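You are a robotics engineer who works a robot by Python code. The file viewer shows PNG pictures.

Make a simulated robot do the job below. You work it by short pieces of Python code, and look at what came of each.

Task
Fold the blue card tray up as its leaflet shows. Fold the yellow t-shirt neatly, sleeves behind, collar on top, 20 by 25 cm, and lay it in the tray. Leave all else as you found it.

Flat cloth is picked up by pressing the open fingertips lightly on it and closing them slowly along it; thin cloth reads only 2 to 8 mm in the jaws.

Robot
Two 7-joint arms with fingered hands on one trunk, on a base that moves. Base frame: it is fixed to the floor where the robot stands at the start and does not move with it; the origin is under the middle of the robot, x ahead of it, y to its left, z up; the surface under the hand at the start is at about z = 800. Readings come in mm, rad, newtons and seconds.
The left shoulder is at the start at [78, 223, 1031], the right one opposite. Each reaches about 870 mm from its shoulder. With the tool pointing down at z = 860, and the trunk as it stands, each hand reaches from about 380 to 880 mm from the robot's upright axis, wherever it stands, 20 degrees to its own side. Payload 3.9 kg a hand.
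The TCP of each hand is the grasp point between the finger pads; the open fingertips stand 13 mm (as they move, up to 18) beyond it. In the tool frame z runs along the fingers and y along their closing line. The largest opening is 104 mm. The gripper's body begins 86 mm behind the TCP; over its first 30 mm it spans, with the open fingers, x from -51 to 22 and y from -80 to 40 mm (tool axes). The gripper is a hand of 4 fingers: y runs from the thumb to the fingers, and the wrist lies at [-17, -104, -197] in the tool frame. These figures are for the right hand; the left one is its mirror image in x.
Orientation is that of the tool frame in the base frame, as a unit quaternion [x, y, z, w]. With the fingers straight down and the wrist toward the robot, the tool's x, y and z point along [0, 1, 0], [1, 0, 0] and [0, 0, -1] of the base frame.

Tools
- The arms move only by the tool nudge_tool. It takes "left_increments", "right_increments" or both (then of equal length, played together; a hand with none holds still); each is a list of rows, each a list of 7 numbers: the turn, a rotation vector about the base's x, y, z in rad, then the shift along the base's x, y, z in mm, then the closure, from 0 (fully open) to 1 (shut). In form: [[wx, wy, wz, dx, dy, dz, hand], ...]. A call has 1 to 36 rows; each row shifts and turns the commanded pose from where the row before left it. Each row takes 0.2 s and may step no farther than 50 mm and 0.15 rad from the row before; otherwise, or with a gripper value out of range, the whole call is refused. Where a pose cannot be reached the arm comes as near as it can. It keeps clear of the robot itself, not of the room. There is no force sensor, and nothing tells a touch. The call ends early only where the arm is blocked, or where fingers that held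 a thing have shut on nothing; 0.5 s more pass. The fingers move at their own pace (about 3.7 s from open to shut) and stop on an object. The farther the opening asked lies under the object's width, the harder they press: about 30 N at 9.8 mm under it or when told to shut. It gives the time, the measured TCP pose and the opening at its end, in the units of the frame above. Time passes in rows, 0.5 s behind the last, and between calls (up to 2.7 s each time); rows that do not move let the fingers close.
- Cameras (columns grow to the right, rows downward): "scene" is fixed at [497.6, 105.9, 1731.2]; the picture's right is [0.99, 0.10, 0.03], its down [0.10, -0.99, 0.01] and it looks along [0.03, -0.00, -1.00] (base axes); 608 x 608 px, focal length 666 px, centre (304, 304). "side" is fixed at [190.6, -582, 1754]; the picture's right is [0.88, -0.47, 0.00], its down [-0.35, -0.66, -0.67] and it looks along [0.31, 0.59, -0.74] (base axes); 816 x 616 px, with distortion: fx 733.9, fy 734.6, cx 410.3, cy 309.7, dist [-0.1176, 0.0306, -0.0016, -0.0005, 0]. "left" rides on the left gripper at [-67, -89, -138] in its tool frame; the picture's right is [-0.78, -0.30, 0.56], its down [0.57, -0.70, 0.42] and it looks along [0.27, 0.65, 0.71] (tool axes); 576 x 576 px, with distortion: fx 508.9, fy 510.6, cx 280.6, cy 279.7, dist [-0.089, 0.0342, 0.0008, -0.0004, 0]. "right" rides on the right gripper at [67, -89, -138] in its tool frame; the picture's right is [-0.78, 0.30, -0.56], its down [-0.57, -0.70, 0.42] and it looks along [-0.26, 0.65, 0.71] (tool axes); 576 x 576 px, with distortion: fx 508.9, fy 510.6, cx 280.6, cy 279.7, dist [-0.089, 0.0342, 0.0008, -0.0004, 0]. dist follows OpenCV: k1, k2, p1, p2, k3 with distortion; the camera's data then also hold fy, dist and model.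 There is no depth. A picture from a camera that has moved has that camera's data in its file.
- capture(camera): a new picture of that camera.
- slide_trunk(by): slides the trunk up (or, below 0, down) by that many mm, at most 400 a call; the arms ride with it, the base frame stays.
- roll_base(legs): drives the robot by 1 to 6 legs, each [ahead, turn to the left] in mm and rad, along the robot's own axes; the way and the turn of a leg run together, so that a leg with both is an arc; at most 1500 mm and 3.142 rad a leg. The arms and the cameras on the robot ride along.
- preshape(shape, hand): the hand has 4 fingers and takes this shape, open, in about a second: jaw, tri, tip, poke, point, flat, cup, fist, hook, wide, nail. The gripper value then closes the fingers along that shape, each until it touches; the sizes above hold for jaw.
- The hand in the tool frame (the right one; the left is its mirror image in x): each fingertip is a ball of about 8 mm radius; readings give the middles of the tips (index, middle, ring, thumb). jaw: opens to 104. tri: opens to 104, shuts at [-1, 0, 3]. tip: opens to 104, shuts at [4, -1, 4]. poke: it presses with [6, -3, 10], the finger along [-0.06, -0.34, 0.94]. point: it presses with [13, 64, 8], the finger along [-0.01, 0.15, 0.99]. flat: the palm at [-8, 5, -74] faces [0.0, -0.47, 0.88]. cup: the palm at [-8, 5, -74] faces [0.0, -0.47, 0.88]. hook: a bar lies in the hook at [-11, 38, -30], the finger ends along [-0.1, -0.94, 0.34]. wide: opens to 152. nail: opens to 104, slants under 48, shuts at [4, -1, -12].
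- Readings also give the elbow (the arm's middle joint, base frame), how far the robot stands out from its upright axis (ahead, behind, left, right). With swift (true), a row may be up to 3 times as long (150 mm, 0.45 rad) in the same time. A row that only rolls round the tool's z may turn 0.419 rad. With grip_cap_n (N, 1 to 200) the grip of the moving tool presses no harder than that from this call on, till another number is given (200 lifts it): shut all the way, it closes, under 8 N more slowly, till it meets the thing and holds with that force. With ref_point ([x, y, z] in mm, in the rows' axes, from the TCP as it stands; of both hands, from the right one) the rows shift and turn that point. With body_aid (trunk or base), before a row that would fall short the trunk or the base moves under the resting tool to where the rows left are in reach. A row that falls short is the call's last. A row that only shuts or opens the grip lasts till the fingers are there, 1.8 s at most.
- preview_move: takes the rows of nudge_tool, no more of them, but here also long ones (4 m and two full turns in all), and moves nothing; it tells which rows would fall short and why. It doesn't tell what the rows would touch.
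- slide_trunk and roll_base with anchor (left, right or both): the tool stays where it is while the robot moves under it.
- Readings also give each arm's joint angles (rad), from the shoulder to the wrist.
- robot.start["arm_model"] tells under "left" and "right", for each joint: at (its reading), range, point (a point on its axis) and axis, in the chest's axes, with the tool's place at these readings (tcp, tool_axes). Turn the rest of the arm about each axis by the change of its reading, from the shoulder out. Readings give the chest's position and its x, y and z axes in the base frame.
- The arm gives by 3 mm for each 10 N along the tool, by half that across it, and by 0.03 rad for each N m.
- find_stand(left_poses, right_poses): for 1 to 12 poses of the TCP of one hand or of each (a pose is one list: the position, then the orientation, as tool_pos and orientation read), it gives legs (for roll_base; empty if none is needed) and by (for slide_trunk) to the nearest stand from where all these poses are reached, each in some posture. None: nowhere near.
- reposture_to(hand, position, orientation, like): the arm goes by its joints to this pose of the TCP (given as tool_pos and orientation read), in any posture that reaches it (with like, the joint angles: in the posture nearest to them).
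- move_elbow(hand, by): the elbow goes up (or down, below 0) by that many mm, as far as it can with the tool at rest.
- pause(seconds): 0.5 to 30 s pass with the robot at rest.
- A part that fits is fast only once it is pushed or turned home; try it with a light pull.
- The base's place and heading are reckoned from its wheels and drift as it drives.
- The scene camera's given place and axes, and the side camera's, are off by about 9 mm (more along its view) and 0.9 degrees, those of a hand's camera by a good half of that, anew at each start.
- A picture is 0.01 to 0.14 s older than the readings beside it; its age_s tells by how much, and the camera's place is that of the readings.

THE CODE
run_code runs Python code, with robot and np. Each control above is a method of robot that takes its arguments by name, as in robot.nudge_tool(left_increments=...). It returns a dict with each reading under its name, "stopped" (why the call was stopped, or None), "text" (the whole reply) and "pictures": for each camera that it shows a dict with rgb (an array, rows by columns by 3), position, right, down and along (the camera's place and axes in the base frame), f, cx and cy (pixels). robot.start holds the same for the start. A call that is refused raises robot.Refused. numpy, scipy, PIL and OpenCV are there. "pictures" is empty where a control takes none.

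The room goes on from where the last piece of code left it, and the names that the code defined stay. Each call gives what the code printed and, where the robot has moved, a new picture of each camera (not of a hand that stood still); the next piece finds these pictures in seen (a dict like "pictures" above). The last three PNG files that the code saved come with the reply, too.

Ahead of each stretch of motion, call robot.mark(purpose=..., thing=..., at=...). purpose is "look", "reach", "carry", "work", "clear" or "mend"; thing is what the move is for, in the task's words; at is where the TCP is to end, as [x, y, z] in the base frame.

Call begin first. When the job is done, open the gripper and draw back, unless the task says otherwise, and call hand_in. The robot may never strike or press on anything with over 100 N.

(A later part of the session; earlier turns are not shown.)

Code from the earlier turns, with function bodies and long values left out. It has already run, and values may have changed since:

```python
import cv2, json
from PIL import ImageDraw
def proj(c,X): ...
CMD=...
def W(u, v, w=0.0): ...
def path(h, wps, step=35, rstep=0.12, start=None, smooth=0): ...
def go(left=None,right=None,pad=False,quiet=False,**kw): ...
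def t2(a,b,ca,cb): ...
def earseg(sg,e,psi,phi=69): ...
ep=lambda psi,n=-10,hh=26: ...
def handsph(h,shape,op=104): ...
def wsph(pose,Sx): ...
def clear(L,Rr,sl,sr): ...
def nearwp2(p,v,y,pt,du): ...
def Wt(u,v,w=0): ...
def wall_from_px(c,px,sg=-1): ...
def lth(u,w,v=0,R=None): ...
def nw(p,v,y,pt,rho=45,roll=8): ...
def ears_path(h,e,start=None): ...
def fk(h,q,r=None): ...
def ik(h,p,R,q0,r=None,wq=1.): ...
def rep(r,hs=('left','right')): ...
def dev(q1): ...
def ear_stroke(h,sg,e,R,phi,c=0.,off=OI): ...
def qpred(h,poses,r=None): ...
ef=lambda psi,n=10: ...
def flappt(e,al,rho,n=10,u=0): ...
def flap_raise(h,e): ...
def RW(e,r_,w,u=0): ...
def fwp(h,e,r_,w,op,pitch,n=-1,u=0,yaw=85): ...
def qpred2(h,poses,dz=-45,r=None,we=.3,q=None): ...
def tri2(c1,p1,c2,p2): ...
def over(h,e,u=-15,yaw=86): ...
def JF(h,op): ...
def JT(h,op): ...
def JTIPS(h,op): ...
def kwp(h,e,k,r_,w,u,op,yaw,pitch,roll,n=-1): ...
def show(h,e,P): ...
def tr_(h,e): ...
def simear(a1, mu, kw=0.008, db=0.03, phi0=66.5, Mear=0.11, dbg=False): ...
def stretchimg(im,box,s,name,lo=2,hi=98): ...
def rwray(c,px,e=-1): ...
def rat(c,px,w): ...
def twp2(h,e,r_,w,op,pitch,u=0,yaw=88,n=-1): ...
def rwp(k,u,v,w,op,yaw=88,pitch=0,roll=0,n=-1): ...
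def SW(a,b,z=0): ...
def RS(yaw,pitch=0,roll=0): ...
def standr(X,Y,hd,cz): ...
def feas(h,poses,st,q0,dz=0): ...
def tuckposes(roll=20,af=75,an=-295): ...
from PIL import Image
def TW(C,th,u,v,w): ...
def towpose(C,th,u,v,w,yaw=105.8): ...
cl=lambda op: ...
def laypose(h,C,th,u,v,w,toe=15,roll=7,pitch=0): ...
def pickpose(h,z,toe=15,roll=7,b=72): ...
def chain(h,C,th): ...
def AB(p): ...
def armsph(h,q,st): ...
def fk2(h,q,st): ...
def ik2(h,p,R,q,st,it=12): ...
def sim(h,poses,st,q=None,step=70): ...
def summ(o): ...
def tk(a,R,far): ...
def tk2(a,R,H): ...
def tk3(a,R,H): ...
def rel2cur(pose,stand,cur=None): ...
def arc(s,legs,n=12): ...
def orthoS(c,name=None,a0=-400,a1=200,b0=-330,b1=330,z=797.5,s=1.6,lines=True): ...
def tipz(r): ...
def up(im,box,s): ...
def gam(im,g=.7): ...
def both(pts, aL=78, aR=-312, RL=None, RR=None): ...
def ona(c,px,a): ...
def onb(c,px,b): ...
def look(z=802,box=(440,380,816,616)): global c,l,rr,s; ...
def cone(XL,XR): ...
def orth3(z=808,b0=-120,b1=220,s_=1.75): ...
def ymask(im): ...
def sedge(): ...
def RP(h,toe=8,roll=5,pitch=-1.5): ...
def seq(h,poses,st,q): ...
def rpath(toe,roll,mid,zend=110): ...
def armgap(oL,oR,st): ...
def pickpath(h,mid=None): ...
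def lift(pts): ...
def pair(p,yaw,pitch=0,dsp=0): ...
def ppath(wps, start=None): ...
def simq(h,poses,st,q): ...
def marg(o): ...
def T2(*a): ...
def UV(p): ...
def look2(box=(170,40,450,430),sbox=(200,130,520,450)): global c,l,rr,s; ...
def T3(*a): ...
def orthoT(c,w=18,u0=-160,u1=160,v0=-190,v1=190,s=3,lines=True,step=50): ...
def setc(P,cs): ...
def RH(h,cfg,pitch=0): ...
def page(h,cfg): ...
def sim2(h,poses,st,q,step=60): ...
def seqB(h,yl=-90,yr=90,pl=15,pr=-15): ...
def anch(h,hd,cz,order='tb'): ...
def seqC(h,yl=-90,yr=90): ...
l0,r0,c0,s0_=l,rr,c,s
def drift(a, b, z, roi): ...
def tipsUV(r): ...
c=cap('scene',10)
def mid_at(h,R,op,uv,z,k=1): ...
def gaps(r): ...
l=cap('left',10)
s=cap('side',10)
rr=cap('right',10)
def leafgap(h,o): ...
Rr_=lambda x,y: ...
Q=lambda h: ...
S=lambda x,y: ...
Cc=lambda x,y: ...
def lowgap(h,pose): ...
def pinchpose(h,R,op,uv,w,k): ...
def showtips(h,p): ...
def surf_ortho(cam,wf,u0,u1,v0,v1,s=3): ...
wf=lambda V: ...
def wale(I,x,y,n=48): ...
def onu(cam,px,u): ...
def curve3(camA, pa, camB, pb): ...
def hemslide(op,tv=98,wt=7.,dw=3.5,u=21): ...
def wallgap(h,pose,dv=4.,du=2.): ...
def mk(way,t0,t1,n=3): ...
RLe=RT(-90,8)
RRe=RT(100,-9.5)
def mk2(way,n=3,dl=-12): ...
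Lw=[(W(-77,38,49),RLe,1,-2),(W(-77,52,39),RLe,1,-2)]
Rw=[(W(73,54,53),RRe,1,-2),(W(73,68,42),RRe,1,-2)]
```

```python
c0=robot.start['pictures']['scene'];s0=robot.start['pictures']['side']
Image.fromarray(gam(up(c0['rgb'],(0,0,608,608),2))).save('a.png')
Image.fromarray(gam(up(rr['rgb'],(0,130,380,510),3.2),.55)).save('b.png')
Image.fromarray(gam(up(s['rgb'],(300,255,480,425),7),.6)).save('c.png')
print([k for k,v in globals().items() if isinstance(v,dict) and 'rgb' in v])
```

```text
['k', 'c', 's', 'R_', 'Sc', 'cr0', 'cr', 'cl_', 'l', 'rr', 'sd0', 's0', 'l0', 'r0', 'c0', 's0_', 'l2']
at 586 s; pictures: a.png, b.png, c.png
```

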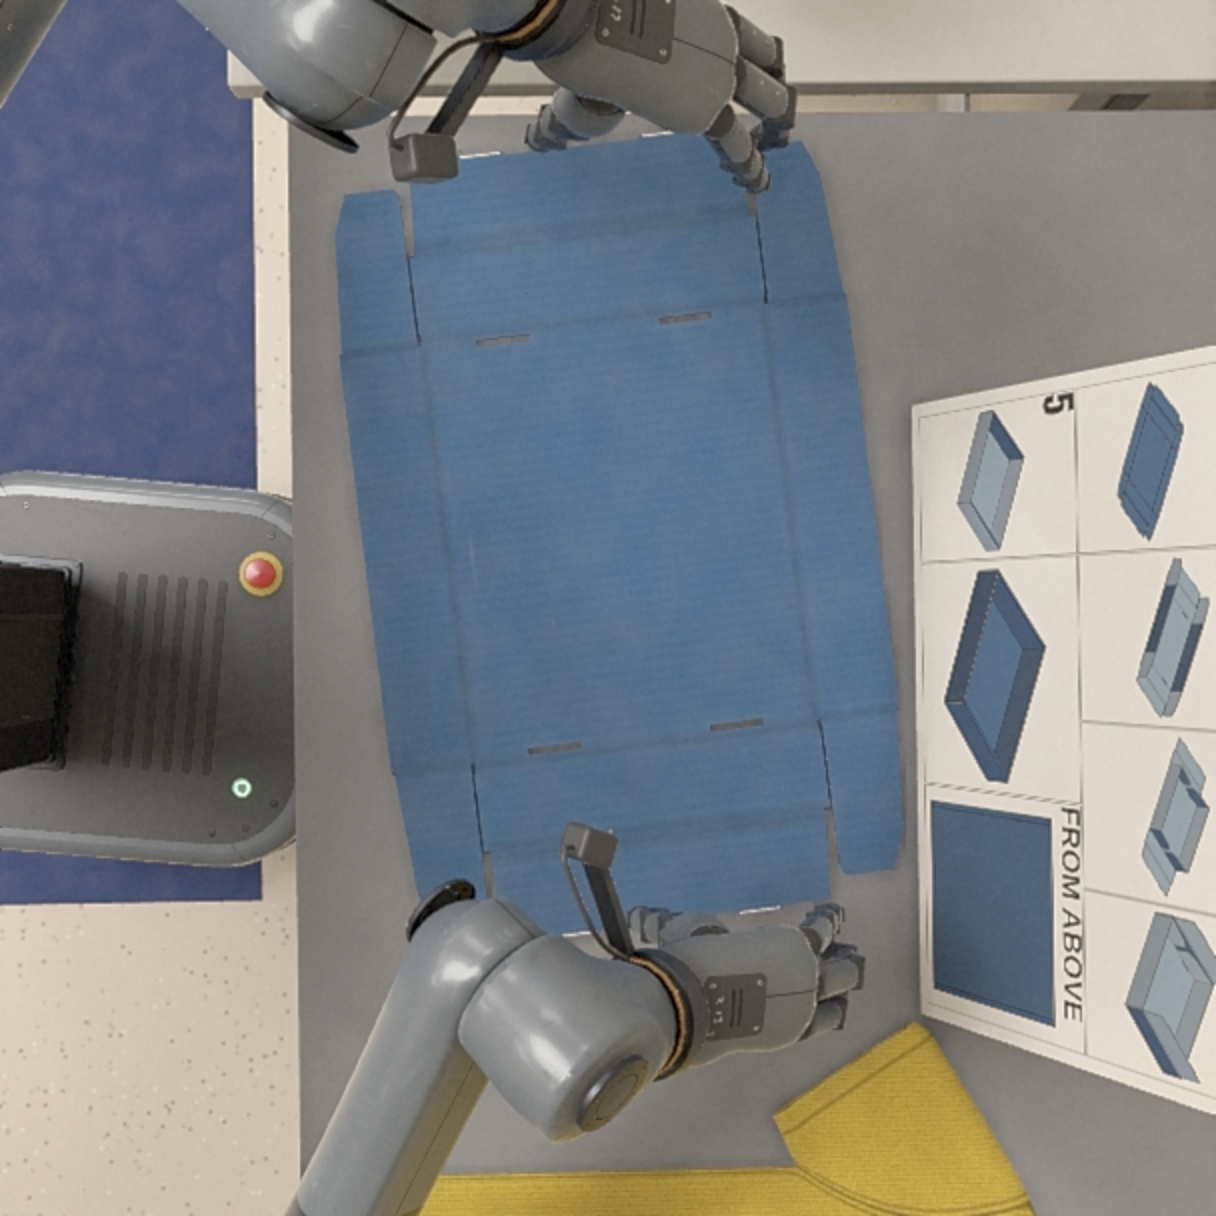

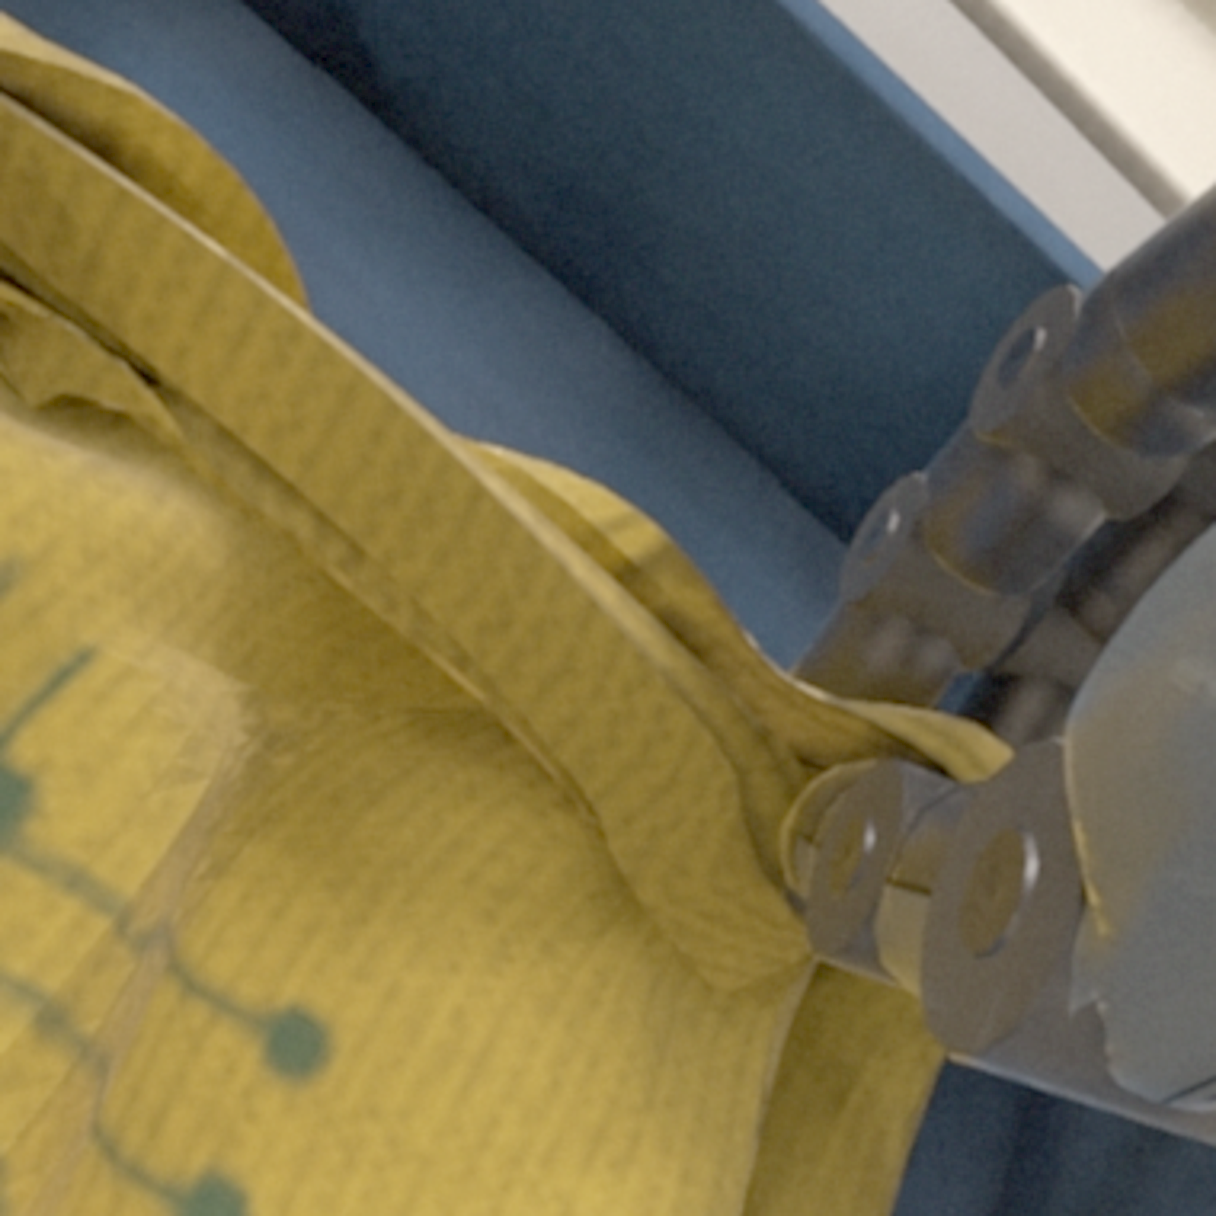

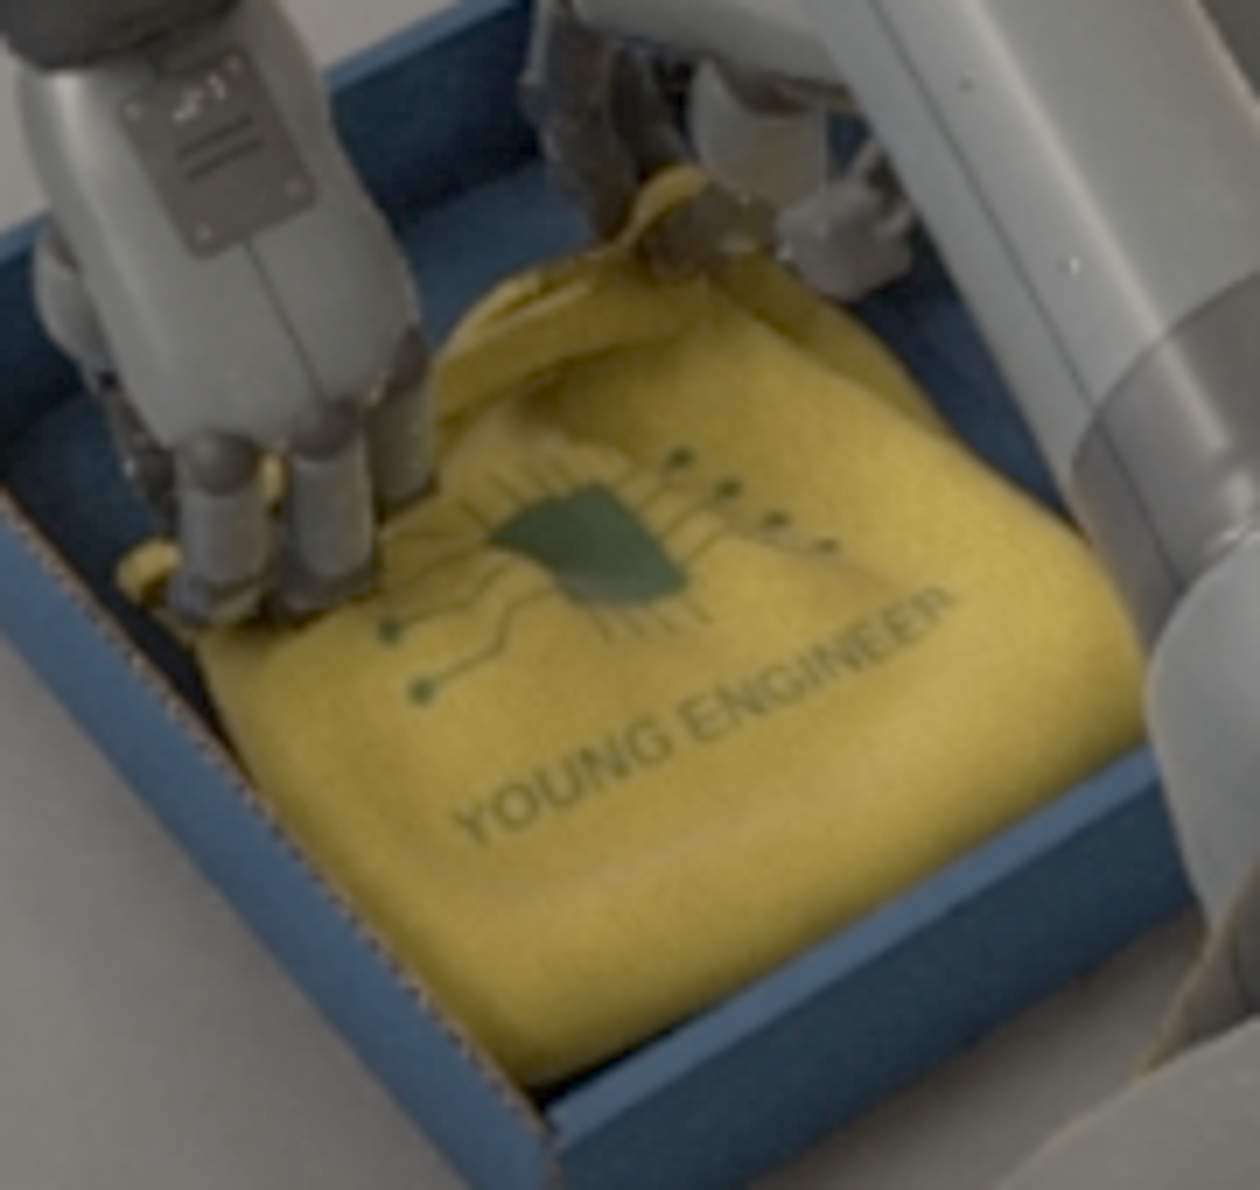

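```python
ims=[]
for n in ['k','R_','Sc','cr0','cr','cl_','sd0','s0','l0','r0','s0_','l2']:
    I=Image.fromarray(globals()[n]['rgb']).resize((400,400));ImageDraw.Draw(I).text((5,5),n,fill=(255,0,0));ims.append(np.array(I))
Image.fromarray(np.vstack([np.hstack(ims[i:i+4]) for i in (0,4,8)])).save('a.png')
import os;print(sorted(os.listdir('.')))
```

```text
['.link', '.mark', '.new', '.shown', 'a.png', 'b.png', 'c.png', 'l.png', 'now.json', 'o.png', 'ol.png', 'or.png', 'os.png', 'pics', 'printed.txt', 'sc.png', 'sd.png', 'st.png', 't.png']
at 586 s; pictures: a.png
```

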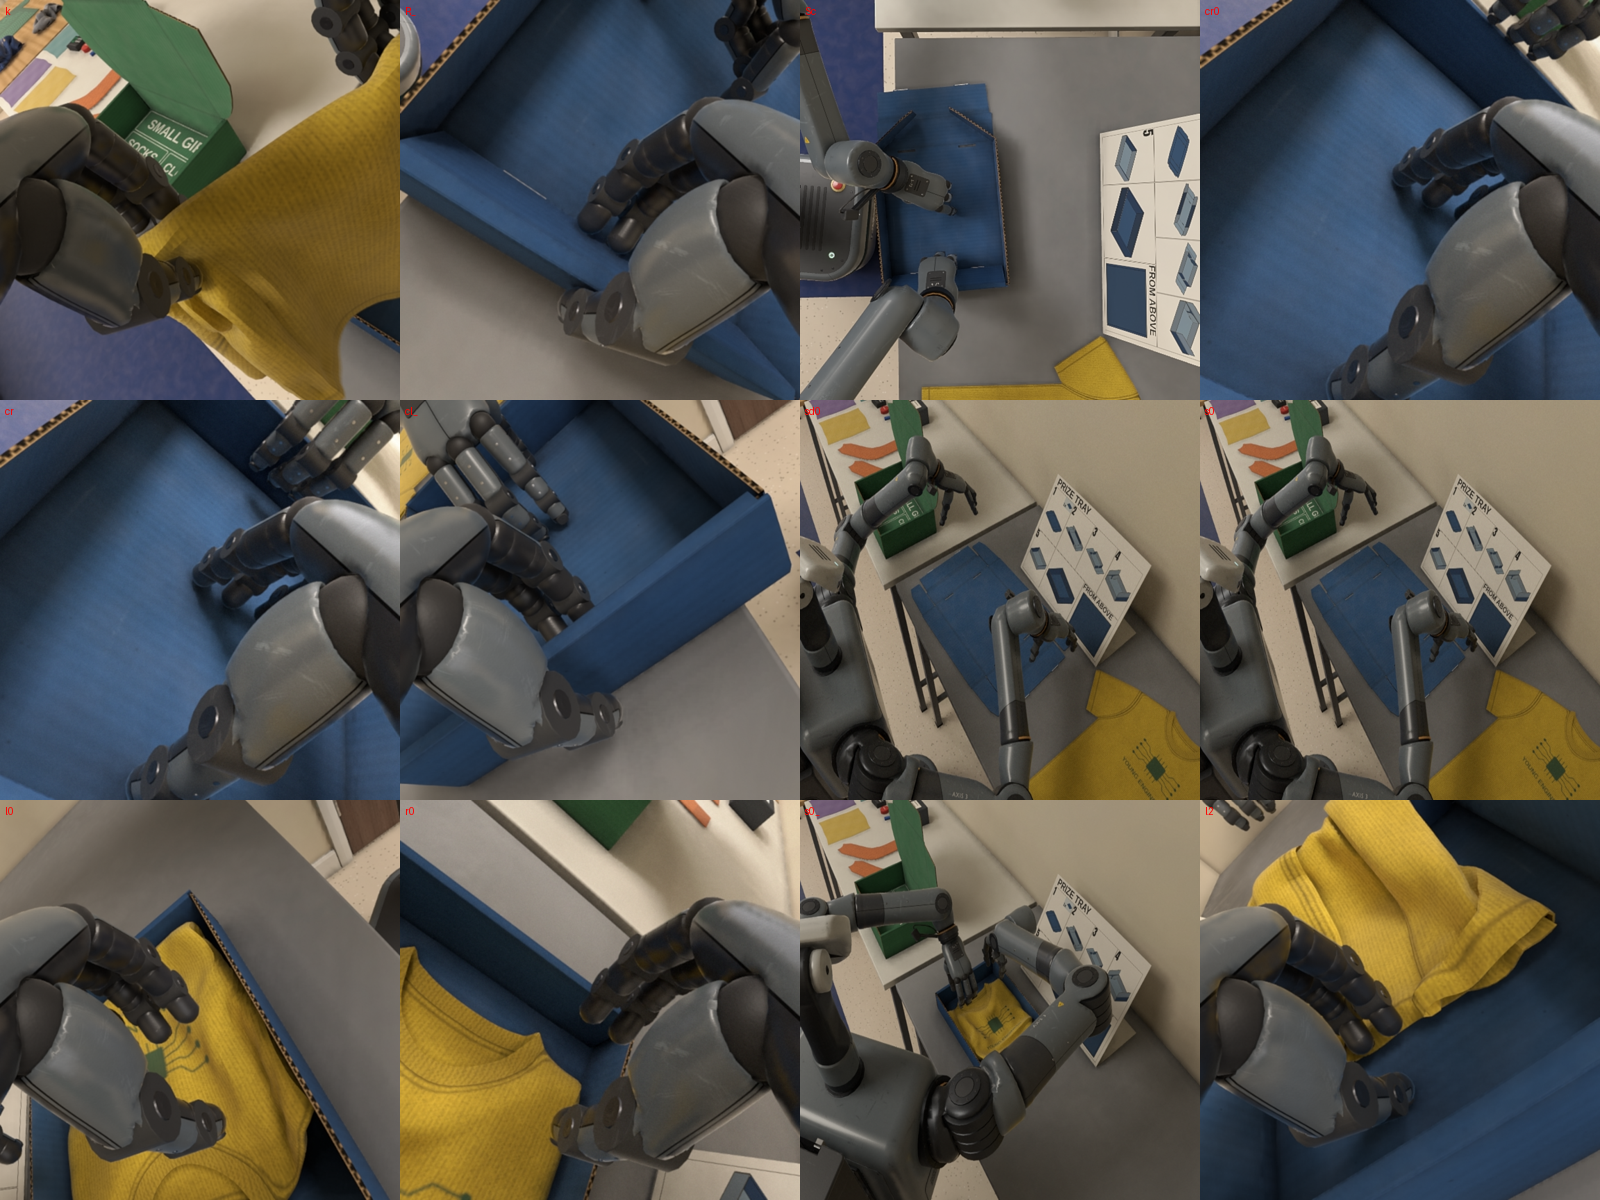

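```python
def orthoW(c,z,x0,x1,y0,y1,s=3,step=20):
    xs=np.arange(x0,x1,1/s);ys=np.arange(y1,y0,-1/s);X,Y=np.meshgrid(xs,ys)
    P=np.stack([X,Y,np.full_like(X,z)],-1);uv=proj(c,P).astype(np.float32)
    I=Image.fromarray(cv2.remap(c['rgb'],uv[...,0],uv[...,1],cv2.INTER_CUBIC));Dr=ImageDraw.Draw(I)
    for y in range(y0,y1,step):
        Dr.text((2,(y1-y)*s-5),str(y),fill=(255,0,0))
        for x in range(x0,x1,step): Dr.ellipse([(x-x0)*s-1.5,(y1-y)*s-1.5,(x-x0)*s+1.5,(y1-y)*s+1.5],fill=(255,0,0))
    for x in range(x0,x1,step): Dr.text(((x-x0)*s-8,2),str(x),fill=(255,0,0))
    return np.array(I)
Image.fromarray(gam(orthoW(s0,800,560,920,-600,-160,2.8))).save('a.png')
Image.fromarray(gam(orthoT(r0,15,-130,130,-60,150,s=4,step=20))).save('b.png')
print(len(os.listdir('pics')),sorted(os.listdir('pics'))[-8:])
```

```text
7844 ['996_right.json', '996_right.png', '997_right.json', '997_right.png', '998_right.json', '998_right.png', '999_right.json', '999_right.png']
at 586 s; pictures: a.png, b.png
```

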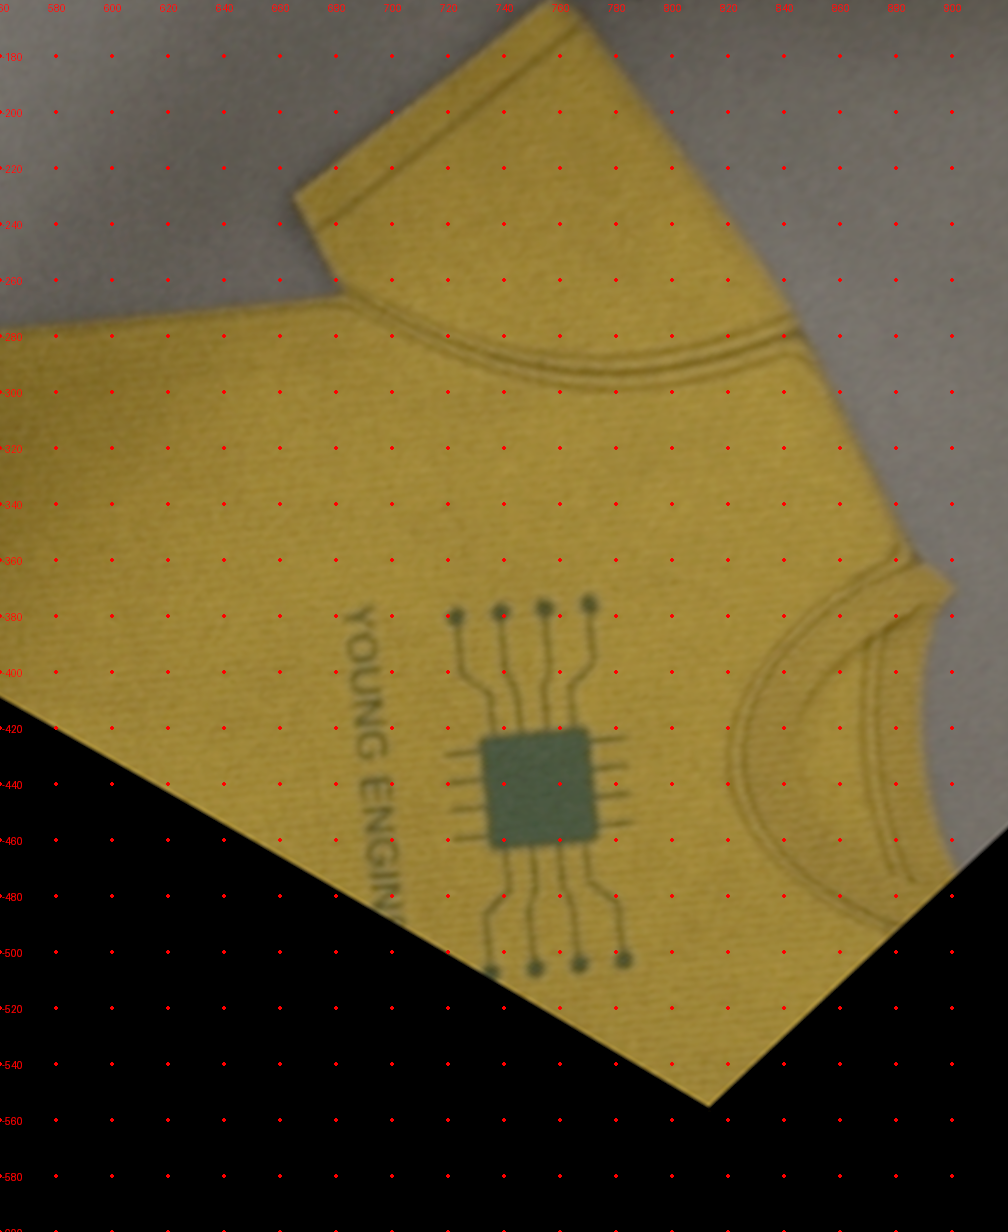

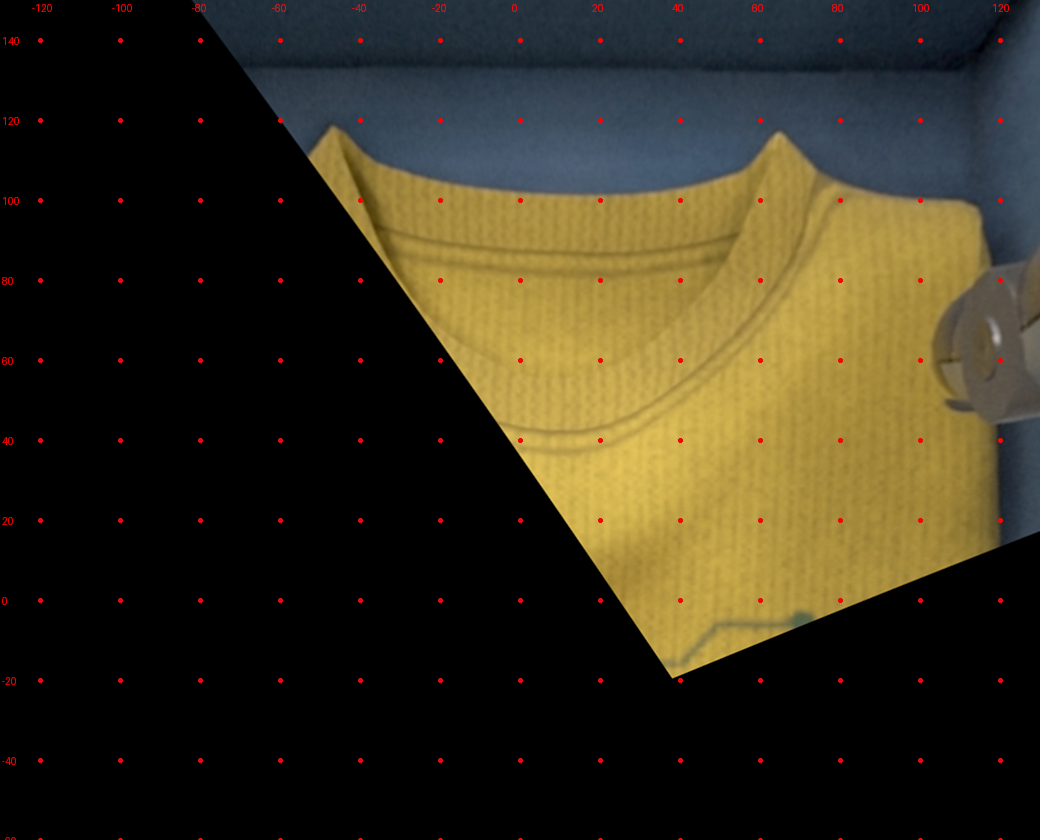

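```python
robot.mark(purpose='mend',thing='yellow t-shirt',at=W(75,20,66).round(0).tolist())
Rw=[(W(74,35,82),RRe,1,-3),(W(75,-20,138),RRe,1,-3),(W(76,-84,186),RRe,1,-3),(W(76,-86,186),RRe,1,-2)]
Lw=[(W(-75,14,78),RLe,1,-3),(W(-74,-43,133),RLe,1,-3),(W(-73,-107,180),RLe,1,-3),(W(-73,-109,180),RLe,1,-2)]
PL=path('left',Lw,smooth=1);PR=path('right',Rw,smooth=1)
print([wallgap('right',p) for p in PR[:4]])
r=go(left=PL,right=PR)
look2((170,130,450,450),(260,180,560,460))
Image.fromarray(gam(orthoT(c,25,-150,150,-180,150,s=3.2,step=20))).save('c.png')
```

```text
[[44, 120, 164, 4], [60, 126, 166, 5], [78, 132, 169, 15], [101, 125, 172, 30]]
left [465.9, 7.0, 978.7] err [-1.2 -1.9  1.3] [ 0.005 -0.001  0.004] open 2.9 q [1.73, 1.01, -1.54, 2.04, 2.14, -0.95, -0.74] elbow [187.1, 270.0, 1279.0]
right [611.4, 48.4, 980.2] err [-0.5 -2.6 -3.2] [ 0.     0.001 -0.002] open 9.9 q [1.13, 0.96, -0.96, 1.73, 1.82, -0.96, -0.53] elbow [538.9, -403.9, 1144.1]
t 589.0 stopped None chest [73.2, -204.5, 1171.0] []
at 589 s; pictures: scene, right, left, side, a.png, b.png, c.png
```

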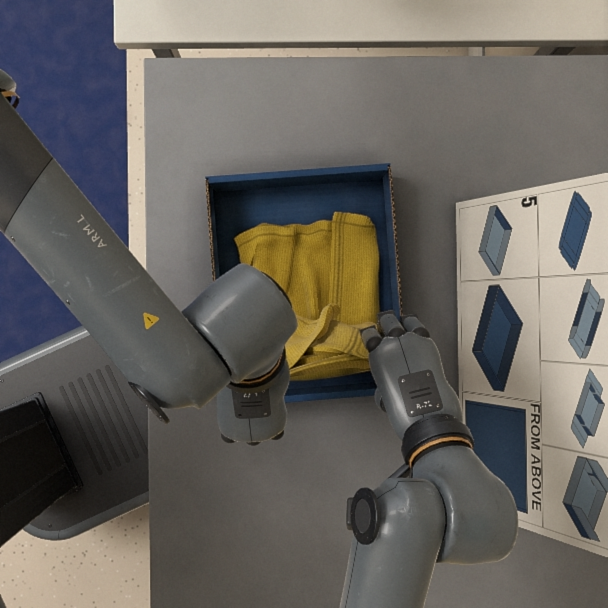

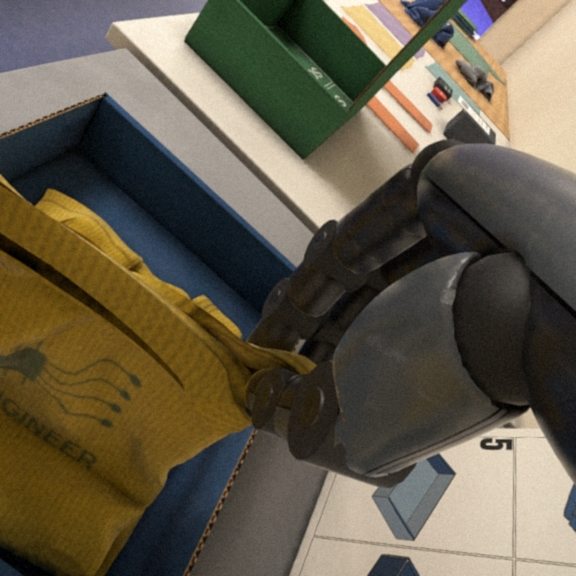

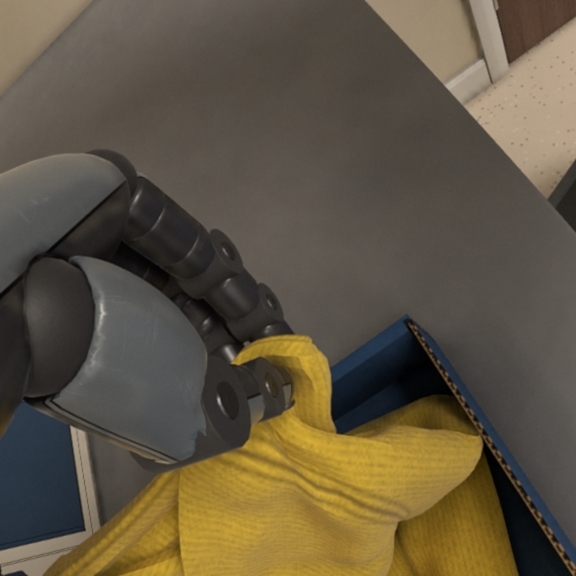

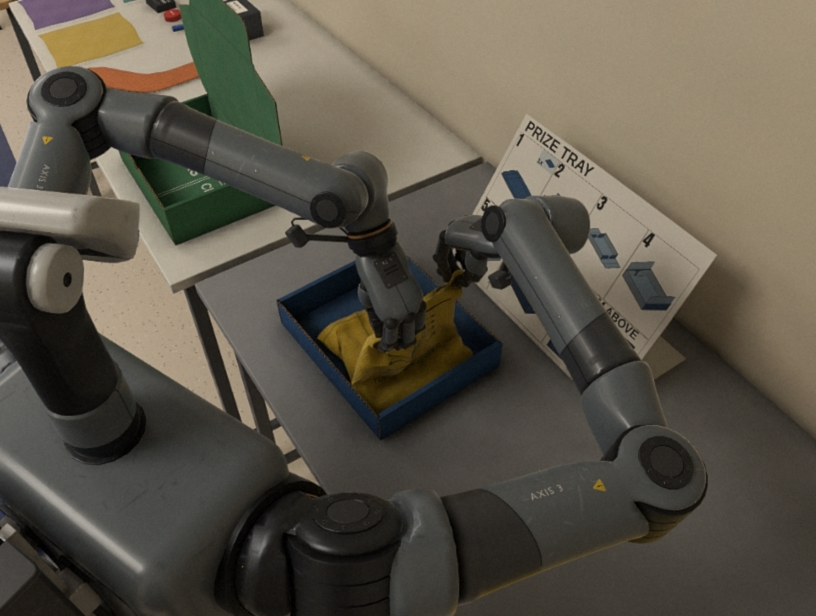

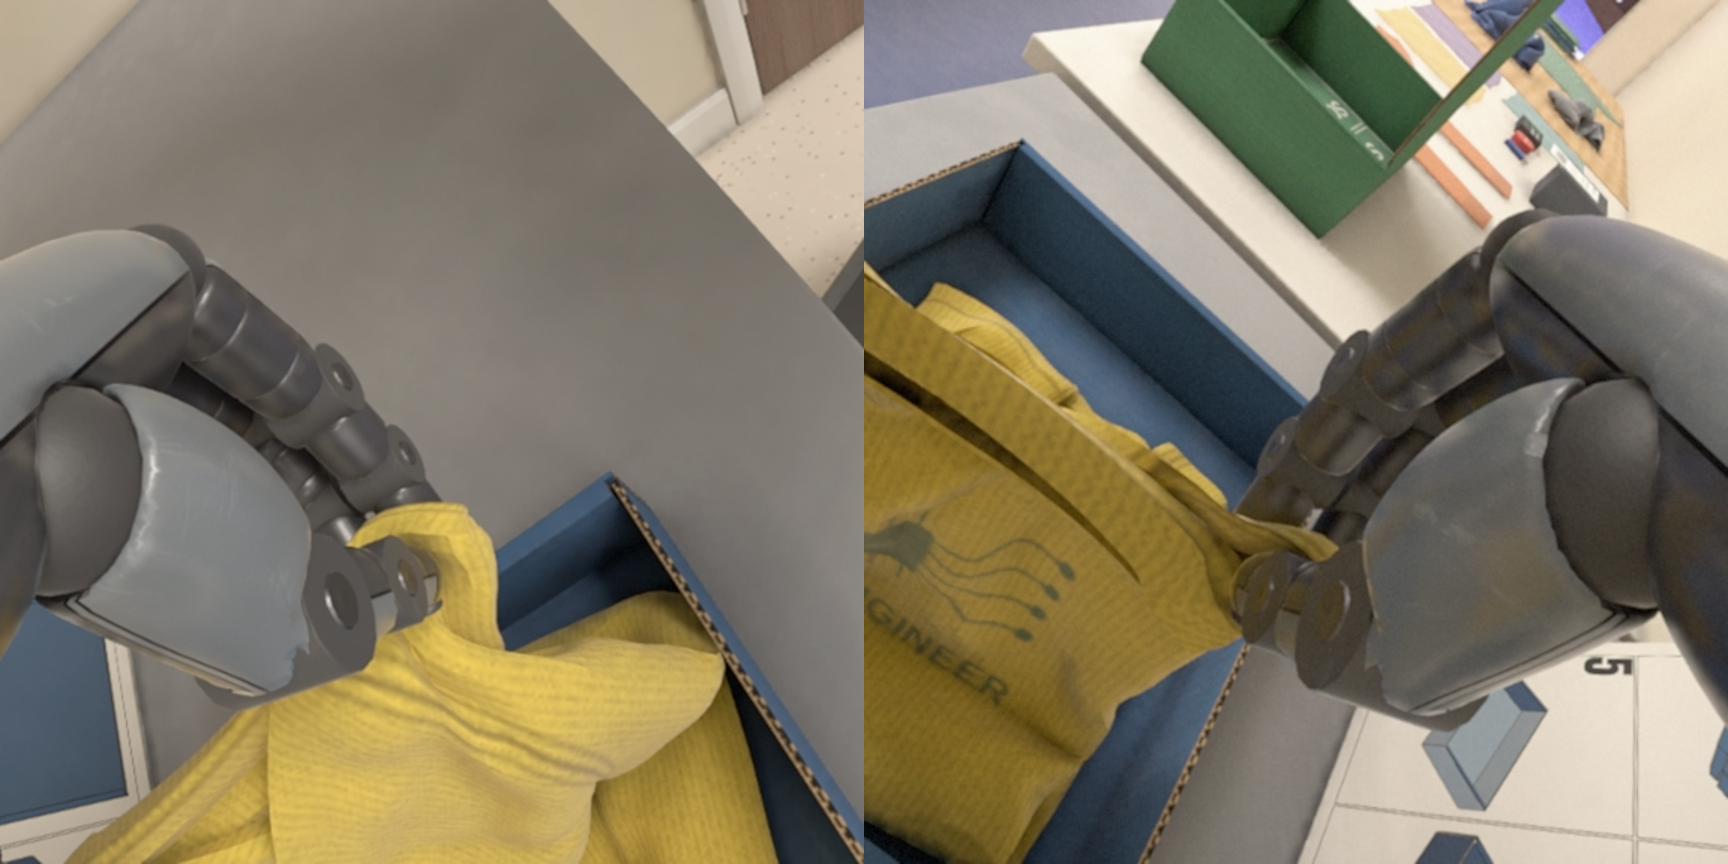

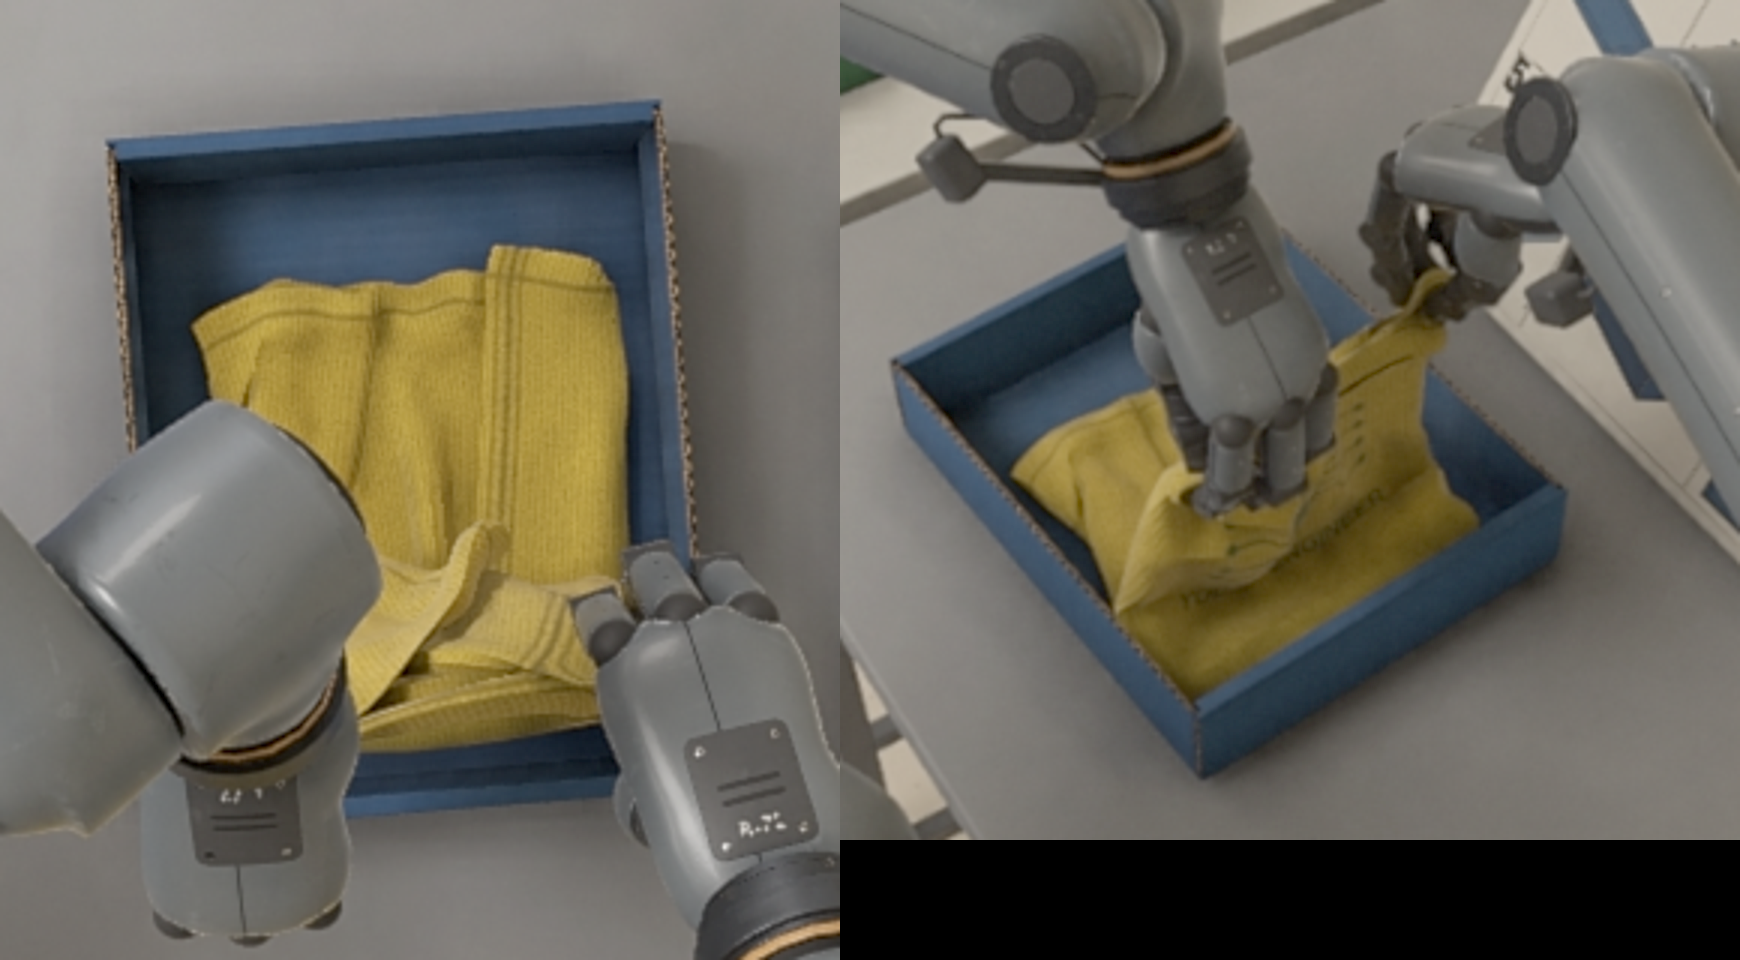

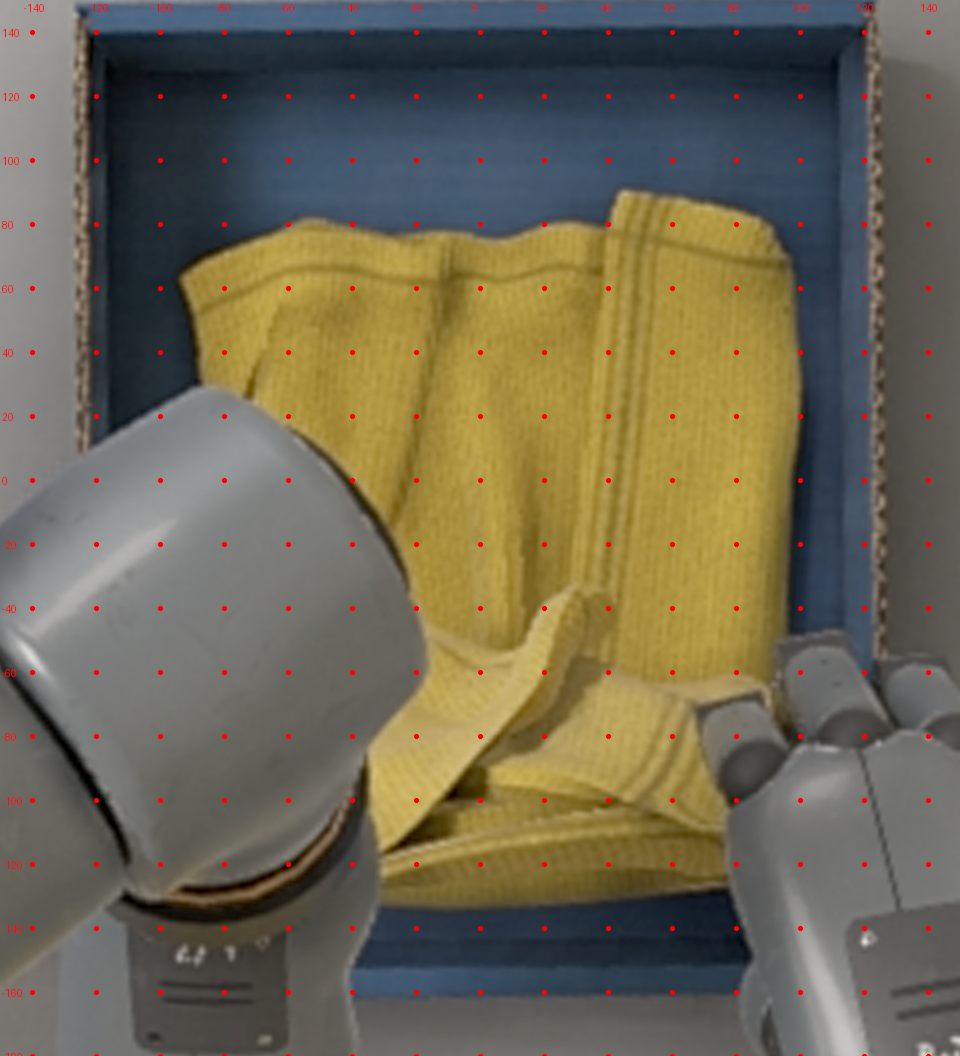

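```python
robot.mark(purpose='work',thing='yellow t-shirt',at=W(74,20,66).round(0).tolist())
Rw=[(W(76,-64,163),RRe,1,-2),(W(76,-30,129),RRe,1,-3),(W(75,0,97),RRe,1,-3),(W(74,20,67),RRe,1,-3)]
Lw=[(W(-73,-86,158),RLe,1,-2),(W(-73,-51,124),RLe,1,-3),(W(-74,-21,92),RLe,1,-3),(W(-75,-1,63),RLe,1,-3)]
PL=path('left',Lw,smooth=1);PR=path('right',Rw,smooth=1)
r=go(left=PL,right=PR)
look2((170,130,450,450),(260,180,560,460))
Image.fromarray(gam(orthoT(c,25,-150,150,-180,150,s=3.2,step=20))).save('c.png')
```

```text
left [449.9, 113.7, 861.4] err [-1.2 -2.   1. ] [ 0.005 -0.001  0.002] open 2.9 q [1.49, 1.1, -1.66, 1.93, 2.07, -0.88, -1.07] elbow [158.2, 296.8, 1224.9]
right [595.0, 153.9, 860.6] err [-1.1 -2.  -3.8] [ 0.     0.001 -0.   ] open 9.9 q [1.13, 0.54, -1.12, 1.32, 1.68, -0.81, -0.62] elbow [524.1, -294.9, 1089.0]
t 591.8 stopped None chest [73.0, -204.4, 1171.2] []
at 592 s; pictures: scene, right, left, side, a.png, b.png, c.png
```

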